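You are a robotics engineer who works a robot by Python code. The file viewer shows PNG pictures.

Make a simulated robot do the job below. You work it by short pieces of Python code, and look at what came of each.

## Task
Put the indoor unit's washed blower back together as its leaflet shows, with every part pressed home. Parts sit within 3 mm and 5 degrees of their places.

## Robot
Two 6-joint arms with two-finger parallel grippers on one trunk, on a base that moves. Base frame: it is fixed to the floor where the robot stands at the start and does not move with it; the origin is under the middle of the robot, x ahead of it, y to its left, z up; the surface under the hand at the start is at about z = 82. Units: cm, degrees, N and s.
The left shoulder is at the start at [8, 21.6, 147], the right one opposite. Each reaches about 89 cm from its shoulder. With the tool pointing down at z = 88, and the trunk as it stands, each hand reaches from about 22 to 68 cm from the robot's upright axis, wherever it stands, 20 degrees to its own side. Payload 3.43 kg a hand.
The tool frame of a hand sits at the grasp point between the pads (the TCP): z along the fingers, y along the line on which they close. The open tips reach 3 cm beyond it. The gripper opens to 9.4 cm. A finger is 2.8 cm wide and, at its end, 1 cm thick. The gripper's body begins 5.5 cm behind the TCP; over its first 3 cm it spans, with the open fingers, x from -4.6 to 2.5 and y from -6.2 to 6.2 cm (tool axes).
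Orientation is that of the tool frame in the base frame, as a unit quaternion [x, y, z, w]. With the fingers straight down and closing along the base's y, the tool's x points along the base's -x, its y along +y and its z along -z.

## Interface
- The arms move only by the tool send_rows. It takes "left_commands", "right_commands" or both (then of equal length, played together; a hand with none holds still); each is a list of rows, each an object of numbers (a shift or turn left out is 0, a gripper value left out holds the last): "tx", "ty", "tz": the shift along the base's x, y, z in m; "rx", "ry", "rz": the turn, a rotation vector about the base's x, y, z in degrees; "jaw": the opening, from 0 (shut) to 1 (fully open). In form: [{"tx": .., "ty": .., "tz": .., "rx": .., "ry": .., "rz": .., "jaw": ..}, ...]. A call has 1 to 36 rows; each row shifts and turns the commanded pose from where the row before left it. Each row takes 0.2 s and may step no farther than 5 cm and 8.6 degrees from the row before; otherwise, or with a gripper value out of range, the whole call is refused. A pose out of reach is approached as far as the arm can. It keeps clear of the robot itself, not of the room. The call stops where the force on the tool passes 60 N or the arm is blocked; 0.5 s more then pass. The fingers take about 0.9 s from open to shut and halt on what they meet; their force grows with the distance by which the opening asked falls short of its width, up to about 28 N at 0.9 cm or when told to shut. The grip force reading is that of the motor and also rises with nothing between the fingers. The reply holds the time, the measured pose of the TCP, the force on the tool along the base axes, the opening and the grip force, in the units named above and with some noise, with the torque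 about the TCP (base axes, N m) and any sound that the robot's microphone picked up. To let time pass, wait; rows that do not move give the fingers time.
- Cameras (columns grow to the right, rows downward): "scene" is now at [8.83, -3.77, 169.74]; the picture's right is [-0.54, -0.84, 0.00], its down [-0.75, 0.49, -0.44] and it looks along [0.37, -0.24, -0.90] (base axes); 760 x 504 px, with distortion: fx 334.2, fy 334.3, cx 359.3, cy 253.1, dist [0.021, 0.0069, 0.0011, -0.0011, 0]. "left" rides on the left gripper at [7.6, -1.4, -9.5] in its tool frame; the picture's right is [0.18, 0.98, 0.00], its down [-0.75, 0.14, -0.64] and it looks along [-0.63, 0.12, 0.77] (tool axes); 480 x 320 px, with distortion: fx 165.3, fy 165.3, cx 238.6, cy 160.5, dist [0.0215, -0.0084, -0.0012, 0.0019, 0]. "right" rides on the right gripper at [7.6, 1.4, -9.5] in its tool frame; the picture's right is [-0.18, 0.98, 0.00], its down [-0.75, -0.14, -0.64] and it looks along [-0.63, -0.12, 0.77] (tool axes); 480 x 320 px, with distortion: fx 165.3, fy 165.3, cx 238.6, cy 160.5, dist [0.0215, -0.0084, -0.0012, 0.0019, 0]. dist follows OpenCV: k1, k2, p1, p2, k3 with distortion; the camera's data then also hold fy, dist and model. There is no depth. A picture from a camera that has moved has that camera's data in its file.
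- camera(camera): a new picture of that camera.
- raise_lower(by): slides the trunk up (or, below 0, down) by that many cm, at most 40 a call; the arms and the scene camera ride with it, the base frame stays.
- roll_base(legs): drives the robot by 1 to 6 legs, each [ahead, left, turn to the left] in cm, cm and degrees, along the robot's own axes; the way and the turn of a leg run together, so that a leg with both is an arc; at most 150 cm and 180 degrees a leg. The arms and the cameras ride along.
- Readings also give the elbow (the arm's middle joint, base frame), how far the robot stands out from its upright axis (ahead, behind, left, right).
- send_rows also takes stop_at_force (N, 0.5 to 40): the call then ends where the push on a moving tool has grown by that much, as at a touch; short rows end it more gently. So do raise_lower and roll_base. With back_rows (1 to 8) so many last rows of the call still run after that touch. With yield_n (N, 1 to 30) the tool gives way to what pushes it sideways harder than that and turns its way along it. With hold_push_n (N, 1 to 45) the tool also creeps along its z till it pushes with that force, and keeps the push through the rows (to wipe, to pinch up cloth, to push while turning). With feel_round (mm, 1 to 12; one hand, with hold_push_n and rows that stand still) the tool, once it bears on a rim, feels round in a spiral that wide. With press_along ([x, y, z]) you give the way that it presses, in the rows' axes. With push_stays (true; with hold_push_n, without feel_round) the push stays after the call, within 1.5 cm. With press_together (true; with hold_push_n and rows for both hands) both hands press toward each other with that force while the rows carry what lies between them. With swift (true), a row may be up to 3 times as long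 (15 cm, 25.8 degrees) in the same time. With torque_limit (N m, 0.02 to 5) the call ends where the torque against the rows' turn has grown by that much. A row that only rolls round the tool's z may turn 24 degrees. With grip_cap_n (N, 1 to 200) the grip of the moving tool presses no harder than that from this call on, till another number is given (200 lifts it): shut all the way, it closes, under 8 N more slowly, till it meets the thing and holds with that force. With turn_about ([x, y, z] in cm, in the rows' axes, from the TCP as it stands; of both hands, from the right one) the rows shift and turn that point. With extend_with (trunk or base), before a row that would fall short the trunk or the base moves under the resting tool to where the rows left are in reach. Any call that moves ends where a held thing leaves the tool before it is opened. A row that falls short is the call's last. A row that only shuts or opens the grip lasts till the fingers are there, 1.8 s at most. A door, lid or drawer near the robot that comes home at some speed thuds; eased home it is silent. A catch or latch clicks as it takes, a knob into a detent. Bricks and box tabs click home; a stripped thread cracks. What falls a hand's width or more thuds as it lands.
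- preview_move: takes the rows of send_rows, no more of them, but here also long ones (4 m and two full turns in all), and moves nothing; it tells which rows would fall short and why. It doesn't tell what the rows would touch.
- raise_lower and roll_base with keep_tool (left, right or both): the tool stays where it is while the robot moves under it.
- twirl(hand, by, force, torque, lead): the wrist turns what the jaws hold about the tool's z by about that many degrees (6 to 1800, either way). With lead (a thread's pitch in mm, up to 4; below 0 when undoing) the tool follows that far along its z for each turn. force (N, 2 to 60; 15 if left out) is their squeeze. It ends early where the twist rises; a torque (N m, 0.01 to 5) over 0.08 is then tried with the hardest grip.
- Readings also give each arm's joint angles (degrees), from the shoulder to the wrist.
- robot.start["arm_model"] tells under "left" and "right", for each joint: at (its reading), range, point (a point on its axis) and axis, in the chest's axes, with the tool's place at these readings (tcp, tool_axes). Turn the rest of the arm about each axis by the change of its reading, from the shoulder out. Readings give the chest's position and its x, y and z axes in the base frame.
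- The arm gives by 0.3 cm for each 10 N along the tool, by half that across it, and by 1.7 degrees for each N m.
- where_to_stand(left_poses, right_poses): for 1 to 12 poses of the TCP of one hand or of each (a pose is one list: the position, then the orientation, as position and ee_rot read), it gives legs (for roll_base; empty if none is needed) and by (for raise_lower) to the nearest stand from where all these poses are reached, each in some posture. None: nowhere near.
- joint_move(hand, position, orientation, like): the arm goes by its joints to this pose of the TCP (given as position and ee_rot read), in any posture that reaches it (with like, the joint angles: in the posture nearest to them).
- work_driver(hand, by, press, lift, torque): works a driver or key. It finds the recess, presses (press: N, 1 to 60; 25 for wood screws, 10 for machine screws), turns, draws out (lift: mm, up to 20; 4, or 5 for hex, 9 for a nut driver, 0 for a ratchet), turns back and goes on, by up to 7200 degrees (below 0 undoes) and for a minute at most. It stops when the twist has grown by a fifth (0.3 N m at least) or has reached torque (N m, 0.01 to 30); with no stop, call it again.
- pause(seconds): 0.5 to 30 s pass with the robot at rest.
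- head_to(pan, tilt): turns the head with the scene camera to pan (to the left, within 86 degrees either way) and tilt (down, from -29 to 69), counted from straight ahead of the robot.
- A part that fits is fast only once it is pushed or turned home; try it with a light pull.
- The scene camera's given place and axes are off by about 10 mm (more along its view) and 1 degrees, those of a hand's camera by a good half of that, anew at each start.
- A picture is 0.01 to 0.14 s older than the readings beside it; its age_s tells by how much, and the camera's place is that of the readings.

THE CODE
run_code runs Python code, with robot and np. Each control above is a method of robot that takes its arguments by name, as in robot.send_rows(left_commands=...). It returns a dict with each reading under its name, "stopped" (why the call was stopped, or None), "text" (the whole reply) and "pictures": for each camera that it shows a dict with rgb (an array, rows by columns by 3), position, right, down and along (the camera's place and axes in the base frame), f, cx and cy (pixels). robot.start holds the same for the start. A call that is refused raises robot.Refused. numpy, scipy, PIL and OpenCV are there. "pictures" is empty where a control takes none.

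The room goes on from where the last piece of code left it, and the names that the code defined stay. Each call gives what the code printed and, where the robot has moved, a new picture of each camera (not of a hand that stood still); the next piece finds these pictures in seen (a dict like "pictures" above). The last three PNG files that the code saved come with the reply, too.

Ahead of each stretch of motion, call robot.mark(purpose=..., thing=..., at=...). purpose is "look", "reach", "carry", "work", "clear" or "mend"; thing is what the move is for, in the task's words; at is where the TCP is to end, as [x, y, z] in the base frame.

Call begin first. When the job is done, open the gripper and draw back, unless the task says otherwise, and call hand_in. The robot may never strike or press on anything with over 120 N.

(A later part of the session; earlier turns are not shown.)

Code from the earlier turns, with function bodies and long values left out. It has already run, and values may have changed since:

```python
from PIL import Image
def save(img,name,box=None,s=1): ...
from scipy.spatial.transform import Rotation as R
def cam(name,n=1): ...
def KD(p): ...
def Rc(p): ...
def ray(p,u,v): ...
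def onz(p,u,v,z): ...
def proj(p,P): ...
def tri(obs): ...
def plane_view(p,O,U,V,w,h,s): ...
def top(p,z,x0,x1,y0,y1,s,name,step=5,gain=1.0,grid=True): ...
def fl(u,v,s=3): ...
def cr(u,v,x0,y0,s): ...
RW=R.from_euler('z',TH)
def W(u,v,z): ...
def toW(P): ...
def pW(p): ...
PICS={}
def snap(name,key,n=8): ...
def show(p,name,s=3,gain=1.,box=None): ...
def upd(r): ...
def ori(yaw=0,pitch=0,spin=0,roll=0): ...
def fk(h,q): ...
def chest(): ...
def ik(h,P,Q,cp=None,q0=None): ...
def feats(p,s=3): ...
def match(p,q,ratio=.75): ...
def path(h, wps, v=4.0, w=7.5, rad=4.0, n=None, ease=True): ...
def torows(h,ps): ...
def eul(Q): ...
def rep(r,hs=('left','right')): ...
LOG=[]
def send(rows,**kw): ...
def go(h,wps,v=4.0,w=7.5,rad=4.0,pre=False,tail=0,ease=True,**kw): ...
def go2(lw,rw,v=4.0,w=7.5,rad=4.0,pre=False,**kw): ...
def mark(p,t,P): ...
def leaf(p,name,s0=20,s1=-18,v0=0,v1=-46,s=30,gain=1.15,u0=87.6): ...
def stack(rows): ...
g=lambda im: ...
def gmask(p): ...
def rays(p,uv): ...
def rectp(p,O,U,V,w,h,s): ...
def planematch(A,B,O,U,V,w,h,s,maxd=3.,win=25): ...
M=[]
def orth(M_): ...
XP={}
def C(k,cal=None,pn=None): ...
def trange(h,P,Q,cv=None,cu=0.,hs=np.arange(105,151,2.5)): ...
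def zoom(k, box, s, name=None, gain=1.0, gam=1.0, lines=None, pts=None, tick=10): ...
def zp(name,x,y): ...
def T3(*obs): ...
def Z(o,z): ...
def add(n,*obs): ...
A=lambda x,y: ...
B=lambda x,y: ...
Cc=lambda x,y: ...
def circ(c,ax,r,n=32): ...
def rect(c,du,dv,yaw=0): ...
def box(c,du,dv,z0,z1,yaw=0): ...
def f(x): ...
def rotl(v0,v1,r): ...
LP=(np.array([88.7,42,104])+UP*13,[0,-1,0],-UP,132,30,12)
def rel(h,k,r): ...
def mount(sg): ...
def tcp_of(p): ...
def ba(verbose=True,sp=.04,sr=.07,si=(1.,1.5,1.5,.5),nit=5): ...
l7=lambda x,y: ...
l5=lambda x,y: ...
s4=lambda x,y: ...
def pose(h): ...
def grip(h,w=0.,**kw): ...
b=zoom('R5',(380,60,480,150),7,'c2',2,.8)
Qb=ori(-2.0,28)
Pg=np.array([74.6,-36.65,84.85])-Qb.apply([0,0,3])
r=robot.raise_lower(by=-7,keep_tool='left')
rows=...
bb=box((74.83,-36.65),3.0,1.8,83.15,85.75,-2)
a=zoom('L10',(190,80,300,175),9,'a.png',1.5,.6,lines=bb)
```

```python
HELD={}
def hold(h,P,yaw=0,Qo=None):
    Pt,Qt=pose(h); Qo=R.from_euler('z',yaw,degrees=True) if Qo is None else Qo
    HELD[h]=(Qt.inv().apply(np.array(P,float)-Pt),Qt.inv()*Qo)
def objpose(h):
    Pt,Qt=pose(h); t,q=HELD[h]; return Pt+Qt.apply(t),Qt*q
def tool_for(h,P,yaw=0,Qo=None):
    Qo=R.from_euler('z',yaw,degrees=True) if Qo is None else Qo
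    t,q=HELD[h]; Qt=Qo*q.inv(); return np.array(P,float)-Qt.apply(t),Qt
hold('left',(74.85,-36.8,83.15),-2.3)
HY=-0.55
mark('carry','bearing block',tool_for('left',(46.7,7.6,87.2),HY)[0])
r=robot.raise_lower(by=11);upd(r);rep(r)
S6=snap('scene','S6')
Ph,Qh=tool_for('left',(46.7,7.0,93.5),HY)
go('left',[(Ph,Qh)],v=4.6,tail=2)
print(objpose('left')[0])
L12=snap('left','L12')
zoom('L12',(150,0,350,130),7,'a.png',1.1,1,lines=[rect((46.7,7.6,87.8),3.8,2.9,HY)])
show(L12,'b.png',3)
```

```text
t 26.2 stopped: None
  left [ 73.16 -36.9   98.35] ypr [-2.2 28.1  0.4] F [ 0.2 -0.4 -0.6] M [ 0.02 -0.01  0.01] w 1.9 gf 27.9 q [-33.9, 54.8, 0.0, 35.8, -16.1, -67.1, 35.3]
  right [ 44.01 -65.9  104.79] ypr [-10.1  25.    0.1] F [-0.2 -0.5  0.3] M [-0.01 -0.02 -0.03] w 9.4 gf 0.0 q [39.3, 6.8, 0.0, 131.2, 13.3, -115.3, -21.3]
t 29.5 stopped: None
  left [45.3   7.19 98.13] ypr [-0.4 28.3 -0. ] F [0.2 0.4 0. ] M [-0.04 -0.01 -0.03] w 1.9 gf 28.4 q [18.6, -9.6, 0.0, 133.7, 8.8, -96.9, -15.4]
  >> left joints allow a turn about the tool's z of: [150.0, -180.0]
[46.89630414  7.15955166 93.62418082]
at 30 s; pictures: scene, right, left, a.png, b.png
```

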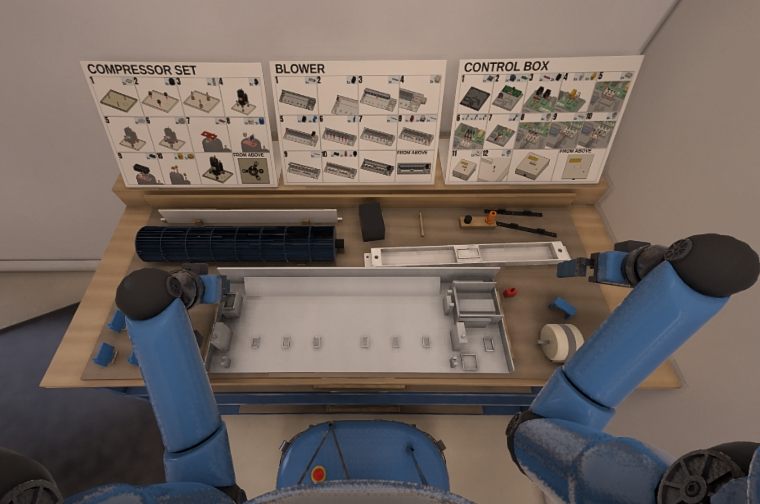

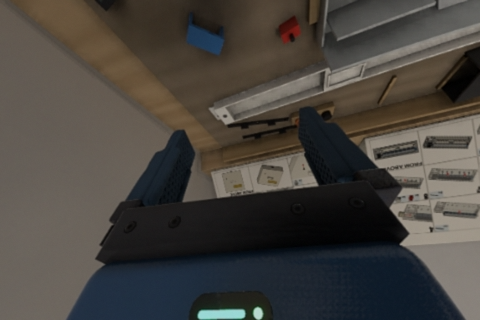

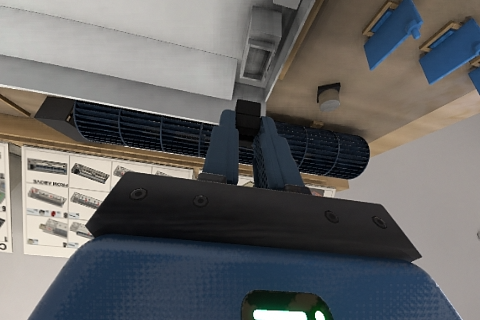

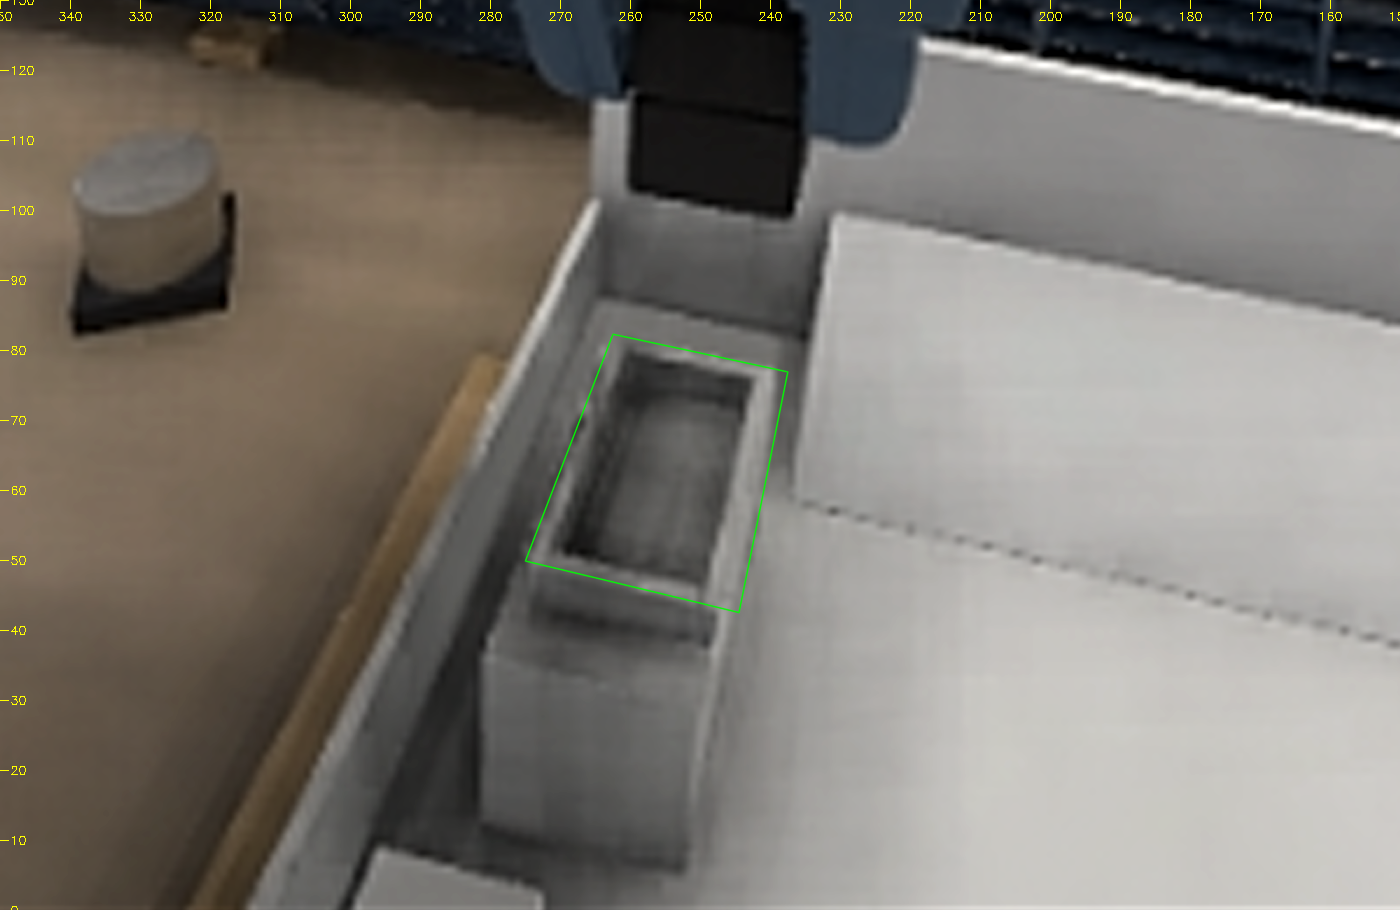

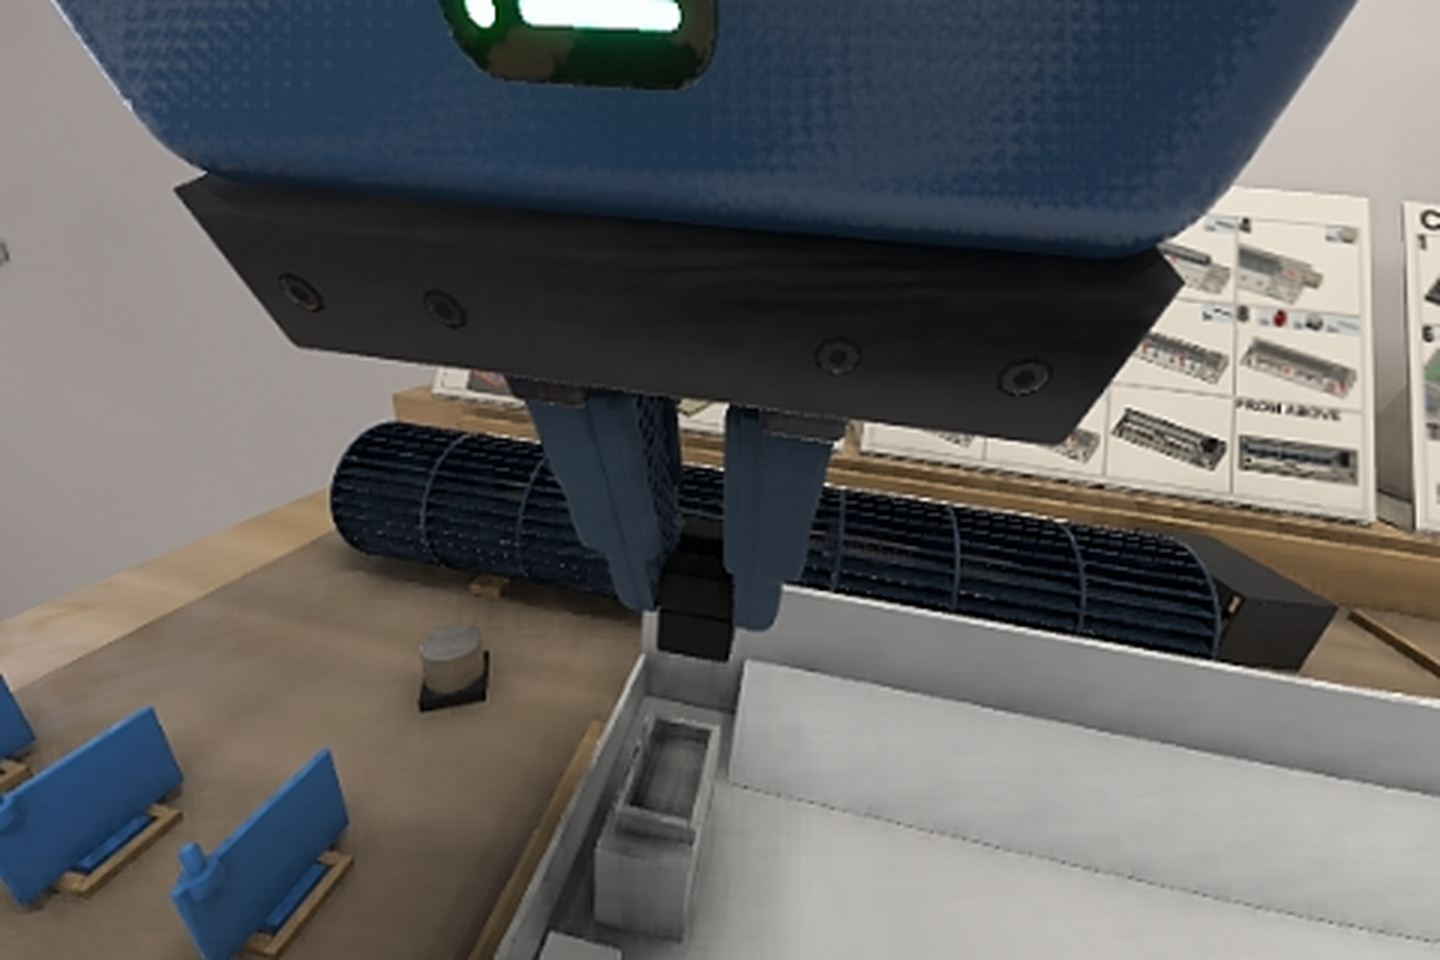

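```python
S7=snap('scene','S7',12)
l12=lambda x,y:('L12',350-x/7,130-y/7)
a=zoom('S7',(208,280,258,380),11,'a1',1.3,1,tick=5)
b=zoom('S5',(200,275,250,335),11,'a2',1.3,1,tick=5)
Image.fromarray(stack([[a,np.pad(b,((0,440),(0,0),(0,0)))]])).save('a.png')
zoom('S7',(405,262,525,380),9.5,'b.png',1.3,1,tick=5)
zoom('S7',(240,325,440,360),7.5,'c.png',1.3,1.3,tick=5)
```

```text
at 30 s; pictures: a.png, b.png, c.png
```

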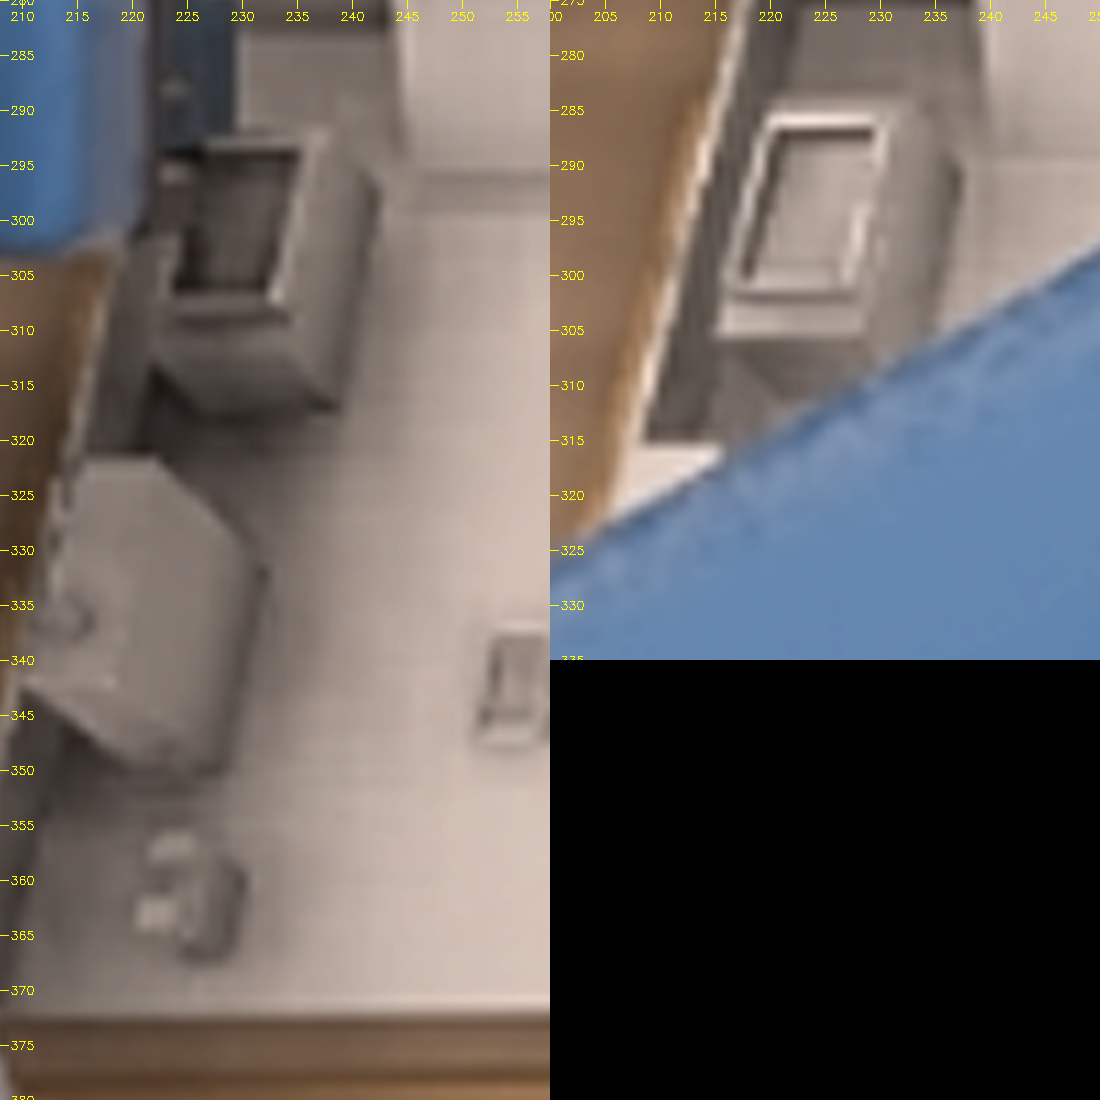

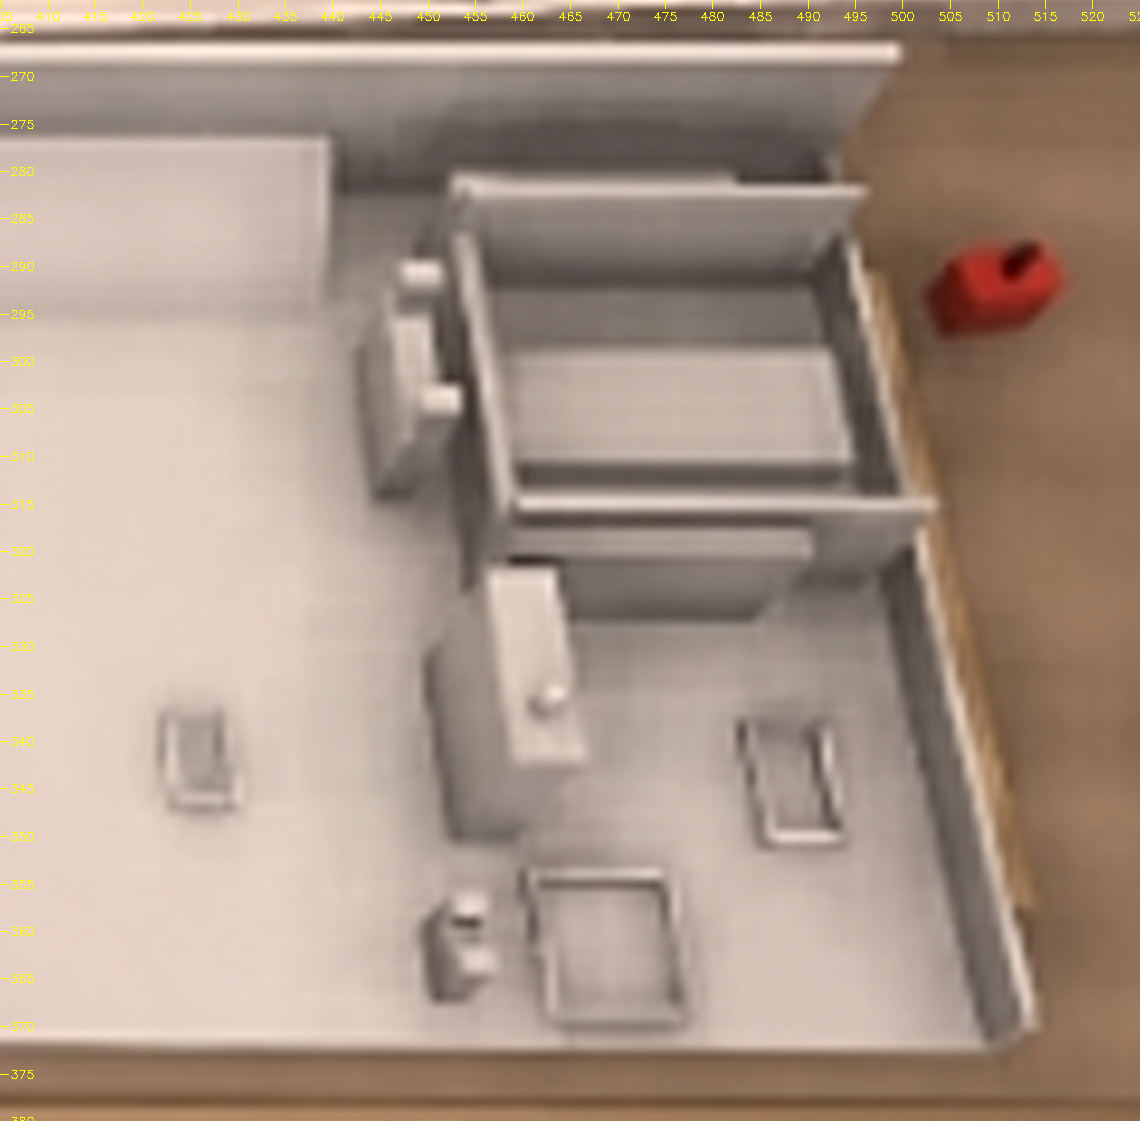

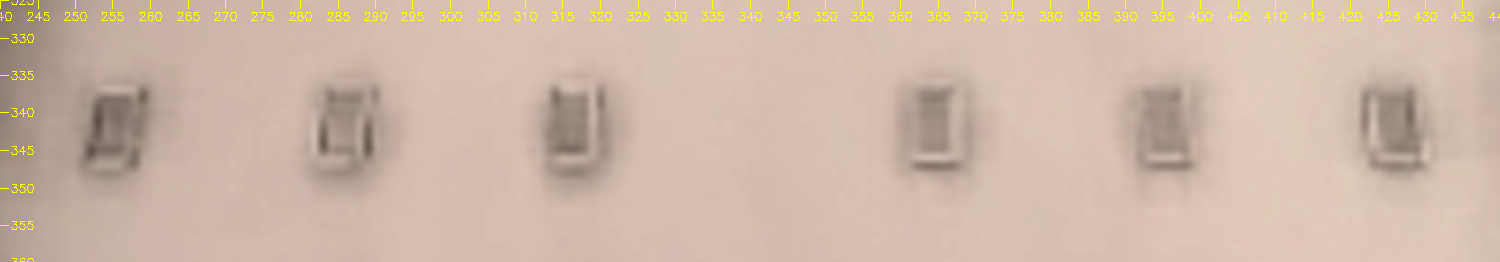

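```python
a1=lambda x,y:zp('a1',x,y);a2=lambda x,y:zp('a2',x-550,y)
add('seatFR',l12(757,378),a1(302,150),a2(878,128)); add('seatNR',l12(703,587),a1(268,292),a2(842,279)); add('seatNL',l12(556,552),a1(174,292),a2(738,281)); add('seatFL',l12(628,352),a2(778,128))
add('postLFL',l12(377,848),a1(88,454),a2(645,444),s4(1037,529)); add('postLFR',l12(544,888),a1(158,456),a2(722,444),s4(1092,529))
add('stepT',l12(147,172)); add('rampL',l12(832,213),s4(1264,181))
B=lambda x,y:zp('b.png',x,y);Cc=lambda x,y:zp('c.png',x,y)
add('fork1',B(422,272));add('fork2',B(442,399));add('pegR',B(555,693));add('socksw',B(792,777));add('sockst',B(606,947));add('backR',B(900,58));add('wallF',B(936,502));add('wallB',B(866,190));add('swtip',B(1027,251))
add('sock6',Cc(1396,122));add('sock5',Cc(1165,122));add('sock4',Cc(934,122))
add('sock3',Cc(573,125),('S0',190+731/4.4,130+718/4.4));add('sock2',Cc(343,125),('S0',190+622/4.4,130+760/4.4));add('sock1',Cc(113,125),('S0',190+509/4.4,130+803/4.4))
for a in ['S7','L12','L8','L10']:
    for b in ['S4','L1']:
        m=planematch(C(a),C(b),*LP)
        if m and len(m[0])>7: M.append((a,b,*m)); print(a,b,len(m[0]),end='; ')
ba()
for n,x in XP.items(): print(n,x.round(2))
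```

```text
S7 S4 114; S7 L1 97; L12 S4 26; left [-0.5   0.65  0.19 -0.15  0.03 -0.48  1.09 -0.27  0.09  0.03] +- [0.02 0.04 0.07 0.08 0.05 0.04 0.16 0.19 0.19 0.04]
right [-0.08  0.2  -0.03 -0.24 -0.47  0.18  0.14  0.41 -0.49 -0.08] +- [0.04 0.05 0.1  0.11 0.11 0.05 0.33 0.35 0.33 0.09]
scene [ 0.08 -0.78  1.85 -0.65 -0.18  0.27  0.71  0.37 -0.7   0.14] +- [0.12 0.14 0.22 0.09 0.07 0.05 0.25 0.46 0.47 0.15]
plane [88.801  0.578  0.004] finger [1.35 0.13 2.98] cost 584 time 3
[('L4S1', 0.76), ('pegR@S2', [0.7, -0.2]), ('stepT@S4', [-0.7, -0.2])]
{'L3': [0.02, 0.06, -0.01, -0.11, 0.08, -0.15], 'L4': [-0.01, -0.01, 0.08, -0.0, 0.1, 0.07], 'L6': [0.05, 0.01, -0.07, 0.03, -0.02, -0.01], 'L7': [-0.0, 0.04, -0.07, -0.01, 0.05, 0.05], 'R0': [-0.04, 0.01, -0.04, -0.08, 0.16, 0.01], 'R4': [0.0, -0.04, 0.03, 0.0, -0.11, -0.11]}
panL [ 59.43 -26.73  85.17]
pantabL [ 60.55 -24.43  83.42]
panc [ 62.05 -25.36  85.42]
orange [ 71.05 -58.32  88.24]
lk1m [ 74.63 -66.17  83.61]
lk2m [ 69.02 -68.27  83.6 ]
panR [ 60.7  -74.04  85.69]
pegR [ 36.83 -43.81  91.09]
sock6 [ 37.57 -37.34  84.21]
sock5 [ 37.67 -30.47  83.83]
sock4 [ 37.75 -23.44  83.69]
socksw [ 36.97 -51.35  84.08]
sockst [ 33.2  -46.31  84.03]
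backR [ 52.46 -54.87  91.54]
frontR [ 30.87 -54.68  86.31]
fork1 [ 47.71 -43.    89.48]
fork2 [ 44.81 -43.26  88.6 ]
wallF [ 41.92 -54.13  89.2 ]
wallB [ 49.97 -54.22  89.21]
backL [53.38 10.76 91.31]
stepT [51.92 19.74 85.87]
swtip [ 49.44 -58.99  86.65]
bFL [ 70.77 -35.14  85.75]
bFR [ 70.86 -37.1   85.55]
bNL [ 67.83 -35.    83.14]
bNR [ 67.84 -36.93  82.98]
seatFR [48.17  6.56 88.  ]
seatNR [44.95  6.68 87.88]
seatNL [44.98  8.69 87.86]
seatFL [48.29  8.67 87.84]
postLFL [40.97  9.12 89.17]
postLFR [40.65  7.32 89.95]
rampL [53.11  5.86 87.05]
sock3 [ 37.92 -12.41  83.64]
sock2 [37.92 -5.45 83.88]
sock1 [38.01  1.52 83.87]
at 30 s; pictures: none, as the robot has not moved
```

```python
Po,Qo=objpose('left')
for xy in [(630,191),(795,218)]: print(Qo.inv().apply(Z(l12(*xy),Po[2])-Po).round(2))
SEAT=np.array([46.59,7.65,87.88])
Ph,Qh=tool_for('left',SEAT+[0,0,.45],HY)
go('left',[(Ph,Qh)],v=2.0,tail=3)
Po,Qo=objpose('left');print(Po)
L13=snap('left','L13')
zoom('L13',(215,70,290,150),12,'a.png',1.6,.7,lines=[rect(SEAT,3.2,2.08,HY),rect(Po,3.0,1.95,HY)],tick=5)
zoom('L13',(215,70,290,150),12,'b.png',1.6,.7,tick=5)
```

```text
[-1.49  0.93  0.  ]
[-1.39 -1.04 -0.01]
t 31.0 stopped: None
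  left [44.88  7.6  92.86] ypr [-0.5 28.2  0.6] F [ 0.3  0.1 -0.1] M [0.01 0.01 0.01] w 1.9 gf 28.0 q [19.4, -13.7, 0.0, 127.2, 8.7, -86.5, -18.0]
  >> left joints allow a turn about the tool's z of: [150.0, -190.0]
[46.47695679  7.6137879  88.36046146]
at 31 s; pictures: scene, left, a.png, b.png
```

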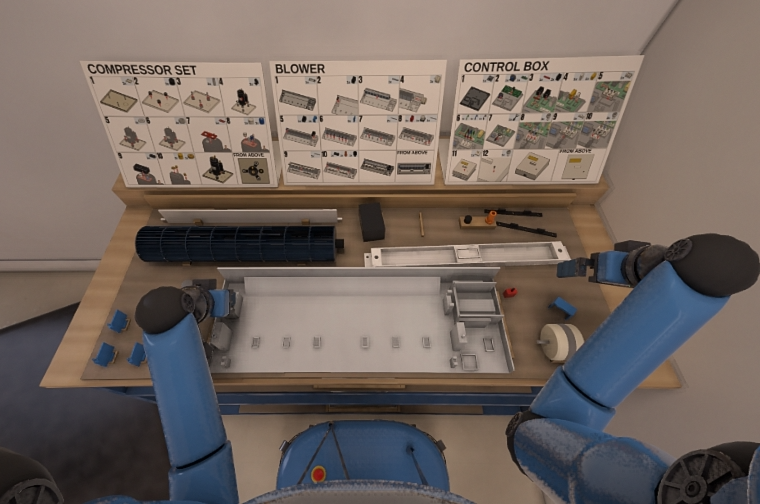

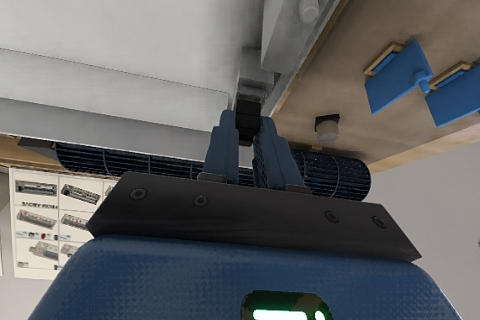

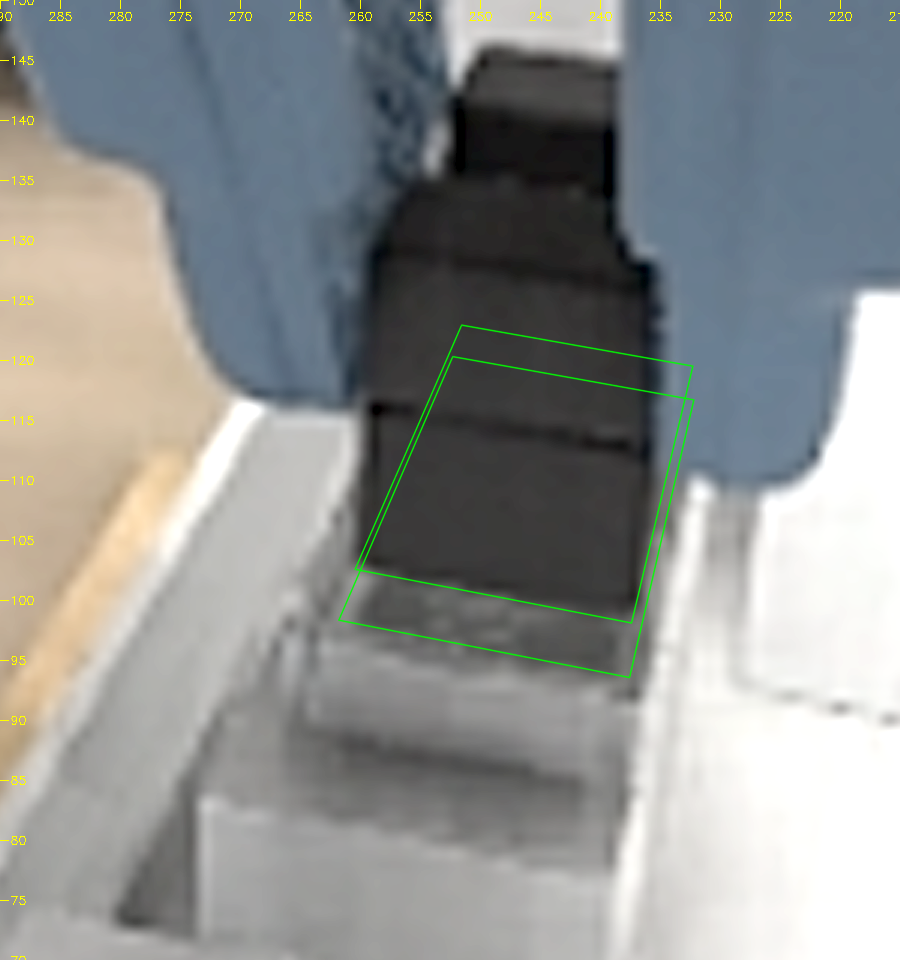

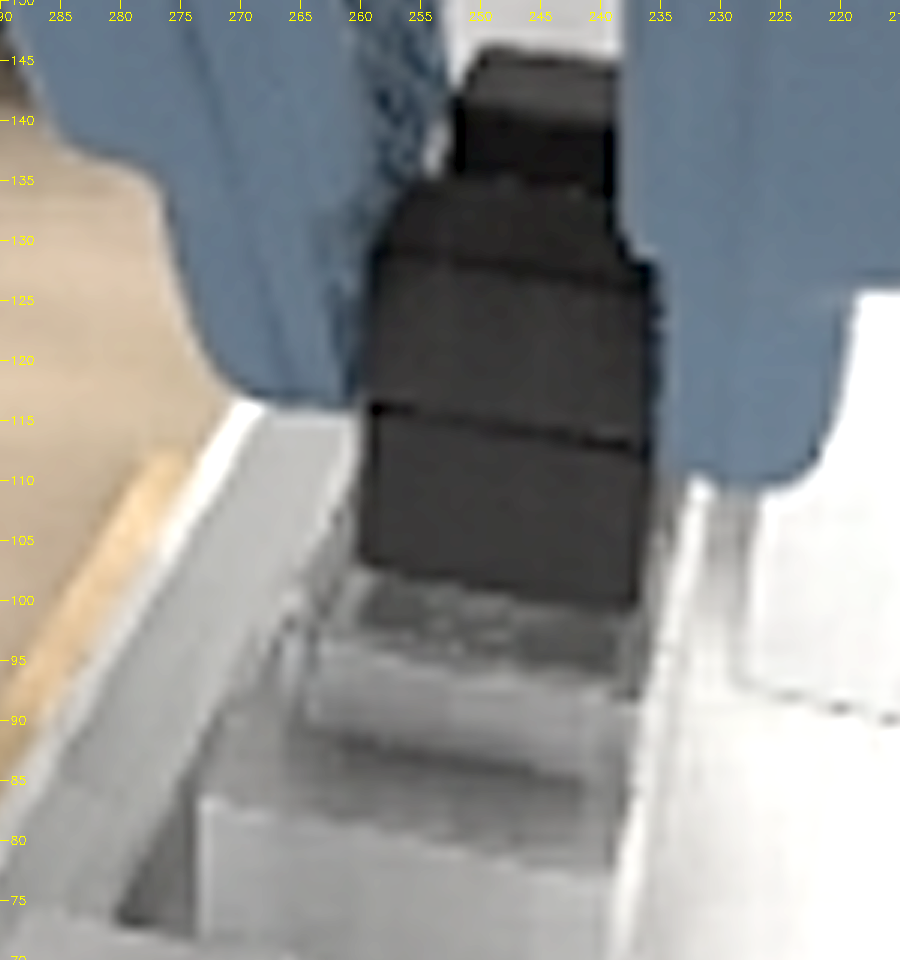

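```python
def shift(h,d,n,tail=0,**kw):
    d=RW.apply(np.array(d,float))/100/n
    return send({h:[dict(tx=float(d[0]),ty=float(d[1]),tz=float(d[2]))]*n+[{'tx':0.}]*tail},**kw)
mark('work','bearing block',tool_for('left',SEAT-[0,0,.7],HY)[0])
shift('left',(0.02,0.03,-1.6),7,stop_at_force=8)
print(objpose('left')[0])
L14=snap('left','L14');Po,Qo=objpose('left')
zoom('L14',(215,70,290,150),12,'a.png',1.6,.7,tick=5)
```

```text
t 32.6 stopped: stopped in row 5 (left hand): the force on the tool changed by as much as was asked; the commanded pose now lies on the row's line, as far along as the tool got
  left [44.68  7.66 92.38] ypr [-0.7 28.5  0.8] F [ 0.1 -0.1  1.9] M [0.01 0.01 0.01] w 1.9 gf 28.1 q [19.3, -14.4, 0.0, 126.6, 8.6, -84.9, -18.1]
  >> left joints allow a turn about the tool's z of: [150.0, -190.0]
  >> stopped in row 5 (left hand): the force on the tool changed by as much as was asked; the commanded pose now lies on the row's line, as far along as the tool got
[46.30599062  7.6981046  87.88870143]
at 33 s; pictures: scene, left, a.png
```

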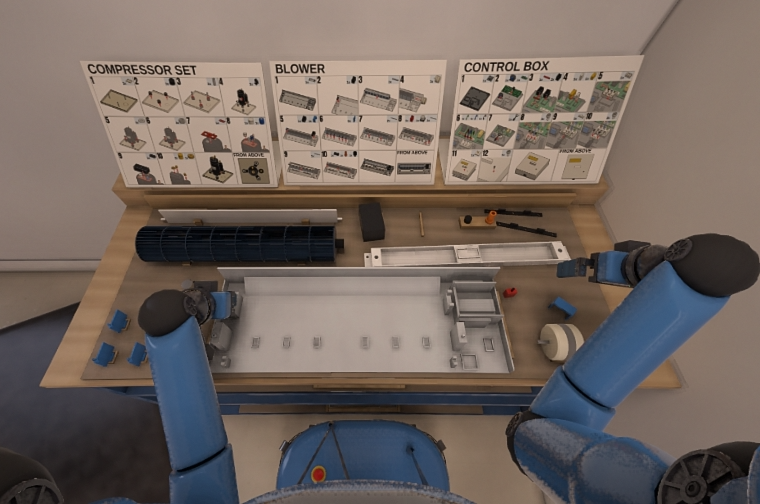

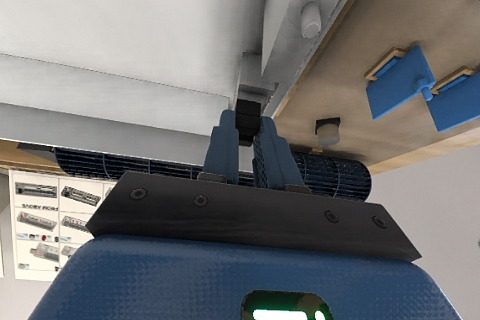

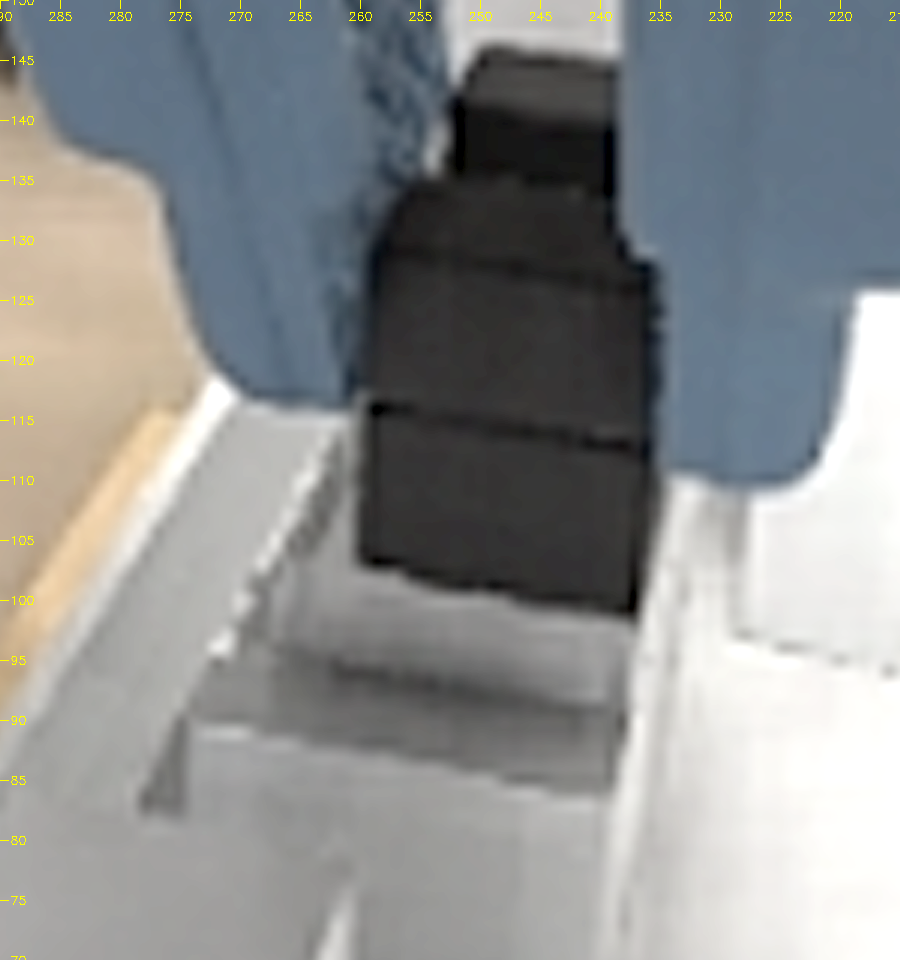

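```python
def steps(h,ds,**kw):
    rows=[]
    for d in ds:
        e=RW.apply(np.array(d[:3],float))/100; row=dict(tx=float(e[0]),ty=float(e[1]),tz=float(e[2]))
        if len(d)>3: row['jaw']=d[3]/9.4
        rows.append(row)
    return send({h:rows},**kw)
steps('left',[(.17,-.02,0),(.16,-.02,-.03),(0,0,-.05)]+[(0,0,-.22)]*5,stop_at_force=10)
print(objpose('left')[0])
L14=snap('left','L14');Po,Qo=objpose('left')
zoom('L14',(215,70,290,150),12,'a.png',1.6,.7,tick=5)
```

```text
t 34.4 stopped: stopped in row 6 (left hand): the force on the tool changed by as much as was asked; the commanded pose now lies on the row's line, as far along as the tool got
  left [45.09  7.52 92.28] ypr [-0.8 28.1  0.8] F [ 0.8  0.7 -0.4] M [-0.   -0.05 -0.01] w 1.9 gf 27.9 q [18.8, -13.5, 0.0, 126.0, 8.3, -85.5, -17.7]
  >> left joints allow a turn about the tool's z of: [150.0, -190.0]
  >> stopped in row 6 (left hand): the force on the tool changed by as much as was asked; the commanded pose now lies on the row's line, as far along as the tool got
[46.68196145  7.54896442 87.7746481 ]
at 34 s; pictures: scene, left, a.png
```

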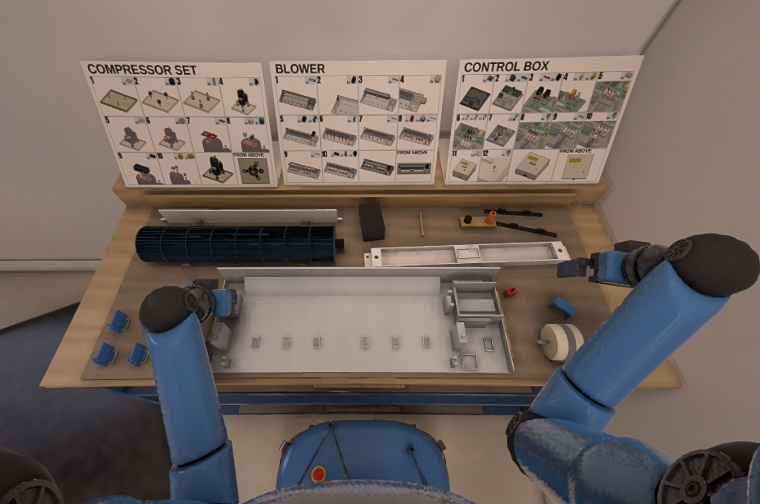

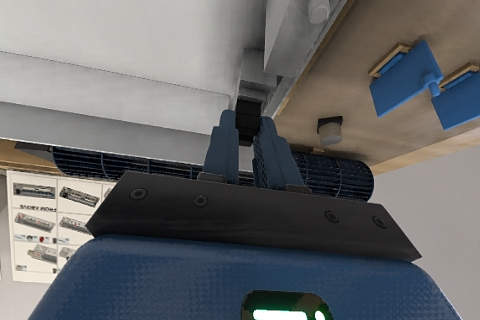

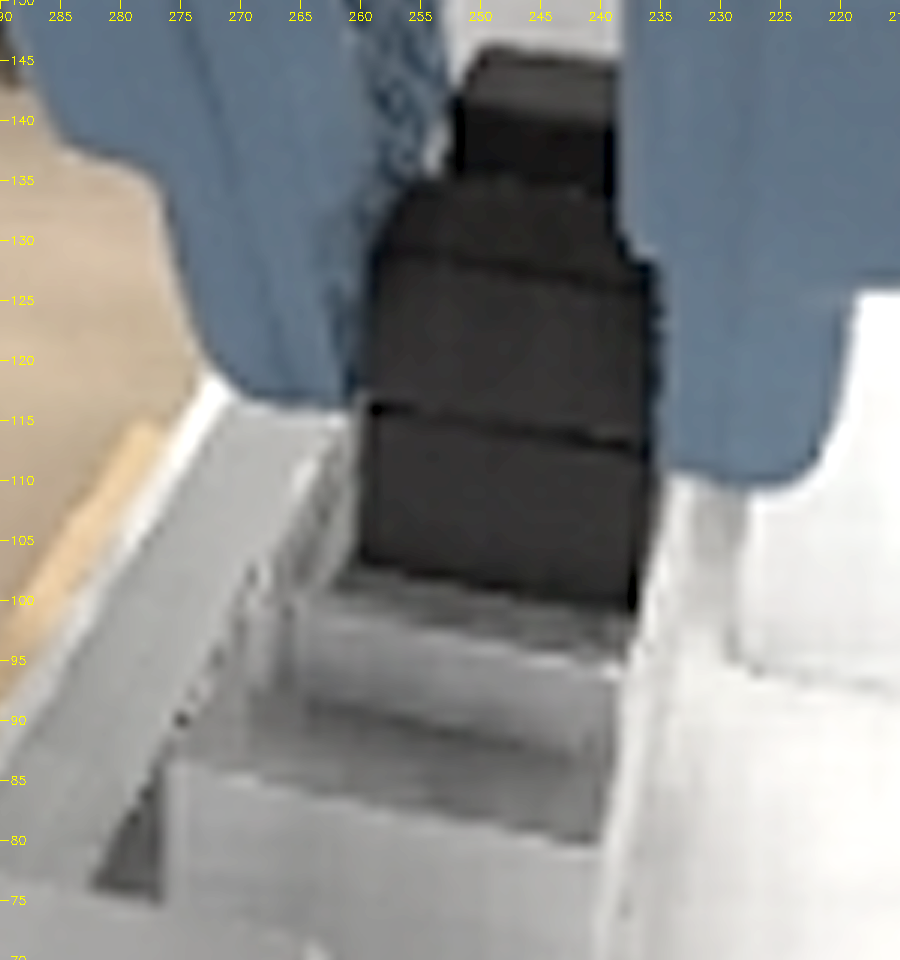

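```python
r=send({'left':[{'tx':0.}]*2},hold_push_n=16,feel_round=3,press_along=[0,0,-1])
print(objpose('left')[0])
L14=snap('left','L14');Po,Qo=objpose('left')
zoom('L14',(215,70,290,150),12,'a.png',1.6,.7,tick=5)
```

```text
t 40.1 stopped: stopped in row 2 (left hand): it sank and bears again, or is held from two sides; the commanded pose is now the measured one
  left [45.04  7.8  91.49] ypr [-1.3 28.5  0.8] F [-2.9 -2.8  2.8] M [-0.1   0.05 -0.03] w 1.9 gf 27.8 q [19.9, -14.0, 0.0, 124.8, 9.2, -83.7, -19.5]
  >> left joints allow a turn about the tool's z of: [150.0, -190.0]
  >> the left tool went since the first touch: [-0.06, 0.31, -0.79]
  >> stopped in row 2 (left hand): it sank and bears again, or is held from two sides; the commanded pose is now the measured one
[46.65965305  7.81155228 86.99540441]
at 40 s; pictures: scene, left, a.png
```

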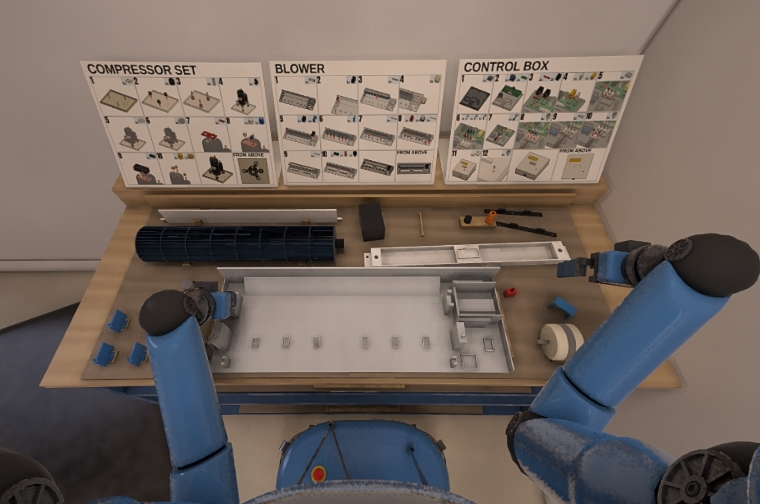

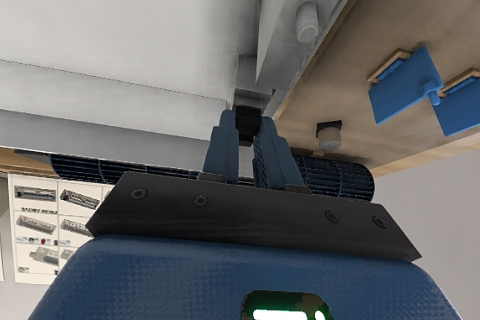

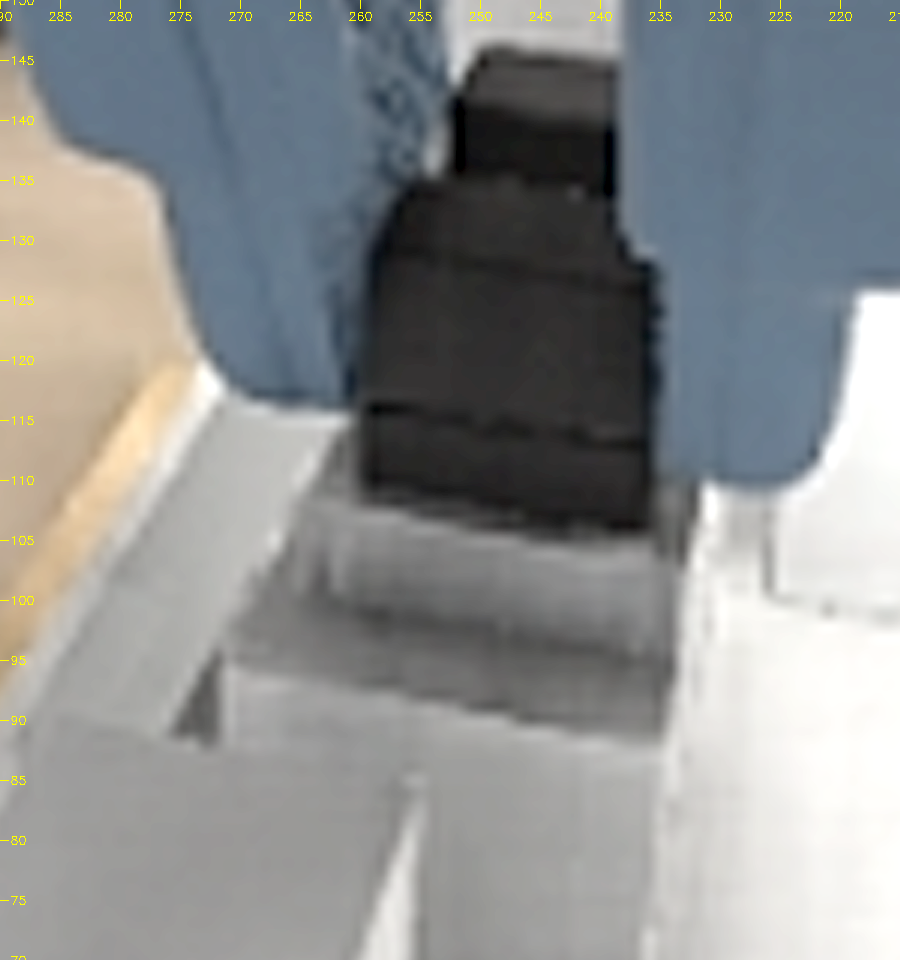

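```python
r=steps('left',[(-.04,-.04,.12),(0,0,.12),(0,0,0),(0,0,0),(0,0,0)],stop_at_force=9)
print(objpose('left')[0],toW(r.get('left_mean force',[0,0,0])))
```

```text
t 41.3 stopped: None
  left [45.05  7.75 91.73] ypr [-1.4 28.5  0.7] F [-1.9 -0.4 -1. ] M [-0.04  0.1   0.01] w 1.9 gf 28.0 q [19.7, -13.9, 0.0, 125.0, 9.0, -84.0, -19.2]
  >> left joints allow a turn about the tool's z of: [150.0, -190.0]
[46.66543775  7.7505091  87.23247485] [-1.76663846 -0.61187299 -1.48      ]
at 41 s; pictures: scene
```

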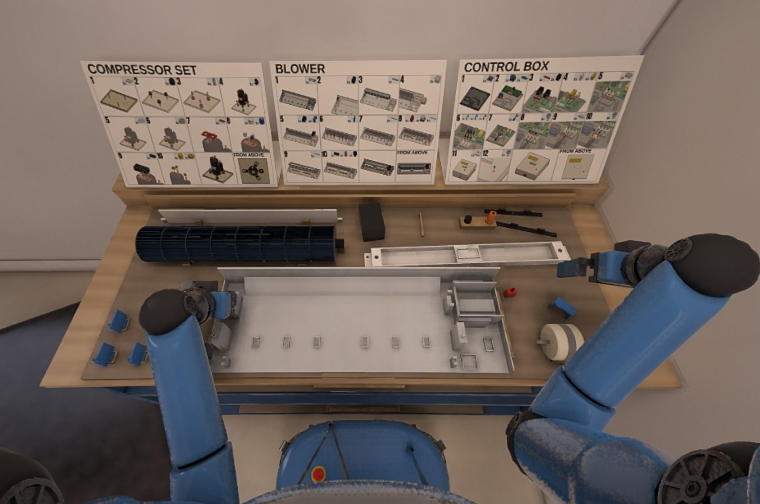

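```python
L15=snap('left','L15')
a=zoom('L14',(225,80,280,130),12,'a1',1.6,.7,tick=5);b=zoom('L15',(225,80,280,130),12,'a2',1.6,.7,tick=5)
Image.fromarray(stack([[a,b]])).save('a.png')
print(LOG[-2]['text'])
```

```text
time: 40.1
left_position: [45.69, -0.72, 91.64]
left_ee_rot: [0.1, 0.964, -0.019, 0.246]
left_force: [-3.4, -2.2, 2.8]
left_mean force: [-0.21, -0.4, 7.53]
left_moment: [-0.09, 0.07, -0.03]
left_width: 1.9
left_gripper_force: 27.8
left_joint angles: [19.9, -14.0, 0.0, 124.8, 9.2, -83.7, -19.5]
left_elbow: [5.27, -3.64, 101.24]
right_position: [30.85, -72.96, 104.97]
right_ee_rot: [0.177, 0.96, -0.04, 0.214]
right_force: [-0.1, -0.6, 0.5]
right_mean force: [0.1, -0.02, 0.1]
right_moment: [-0.02, -0.02, 0.02]
right_width: 9.4
right_gripper_force: 0.0
right_joint angles: [39.3, 6.9, 0.0, 131.3, 13.3, -115.4, -21.2]
right_elbow: [7.49, -51.6, 102.41]
left joints allow a turn about the tool's z of: [150.0, -190.0]
the left tool went since the first touch: [-0.06, 0.31, -0.79]
trunk travel left (down, up): [-71.0, 13.0]
robot x, y, heading: [-1.42, -22.81, -11.2]
stands out: [44.7, 33.8, 36.1, 49.7]
chest position: [-1.4, -22.61, 137.89]
chest axes: [[0.9814, -0.1918, 0.0001], [0.1918, 0.9814, 0.0005], [-0.0002, -0.0004, 1.0]]
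head pan, tilt: [0.0, 58.0]
stopped in row 2 (left hand): it sank and bears again, or is held from two sides; the commanded pose is now the measured one
at 41 s; pictures: a.png
```

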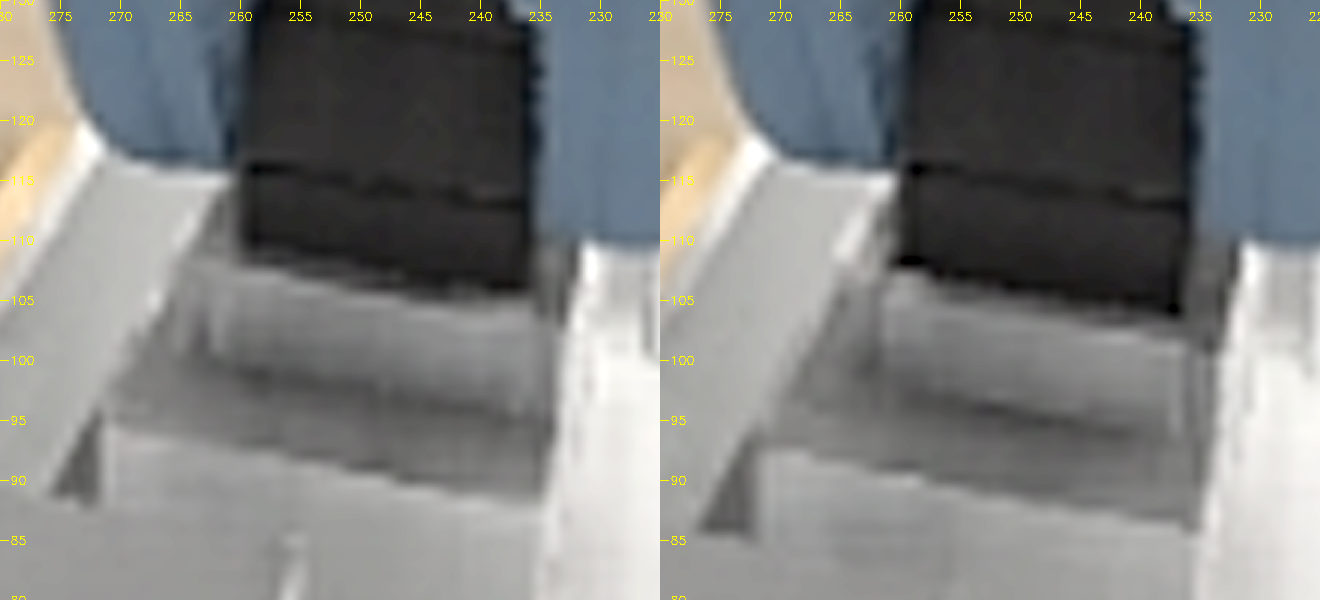

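```python
e=RW.apply([-.09,-.07,-.2])/100
r=send({'left':[dict(tx=float(e[0]),ty=float(e[1]),tz=float(e[2]))]+[{'tx':0.}]*6},hold_push_n=26,press_along=[0,0,-1])
print(objpose('left')[0],toW(r.get('left_mean force',[0,0,0])))
L15=snap('left','L15')
zoom('L15',(215,70,290,150),12,'a.png',1.6,.7,tick=5)
```

```text
t 42.9 stopped: None
  left [44.97  7.63 91.55] ypr [-1.5 29.6  1.2] F [-2.9 -0.2 25.4] M [-0.01  0.04  0.03] w 1.9 gf 27.5 q [19.9, -14.4, 0.0, 124.6, 9.2, -82.0, -19.7]
  >> left joints allow a turn about the tool's z of: [150.0, -190.0]
[46.67560562  7.66753285 87.09080803] [-2.29117409 -0.05021262 23.44      ]
at 43 s; pictures: scene, a.png
```

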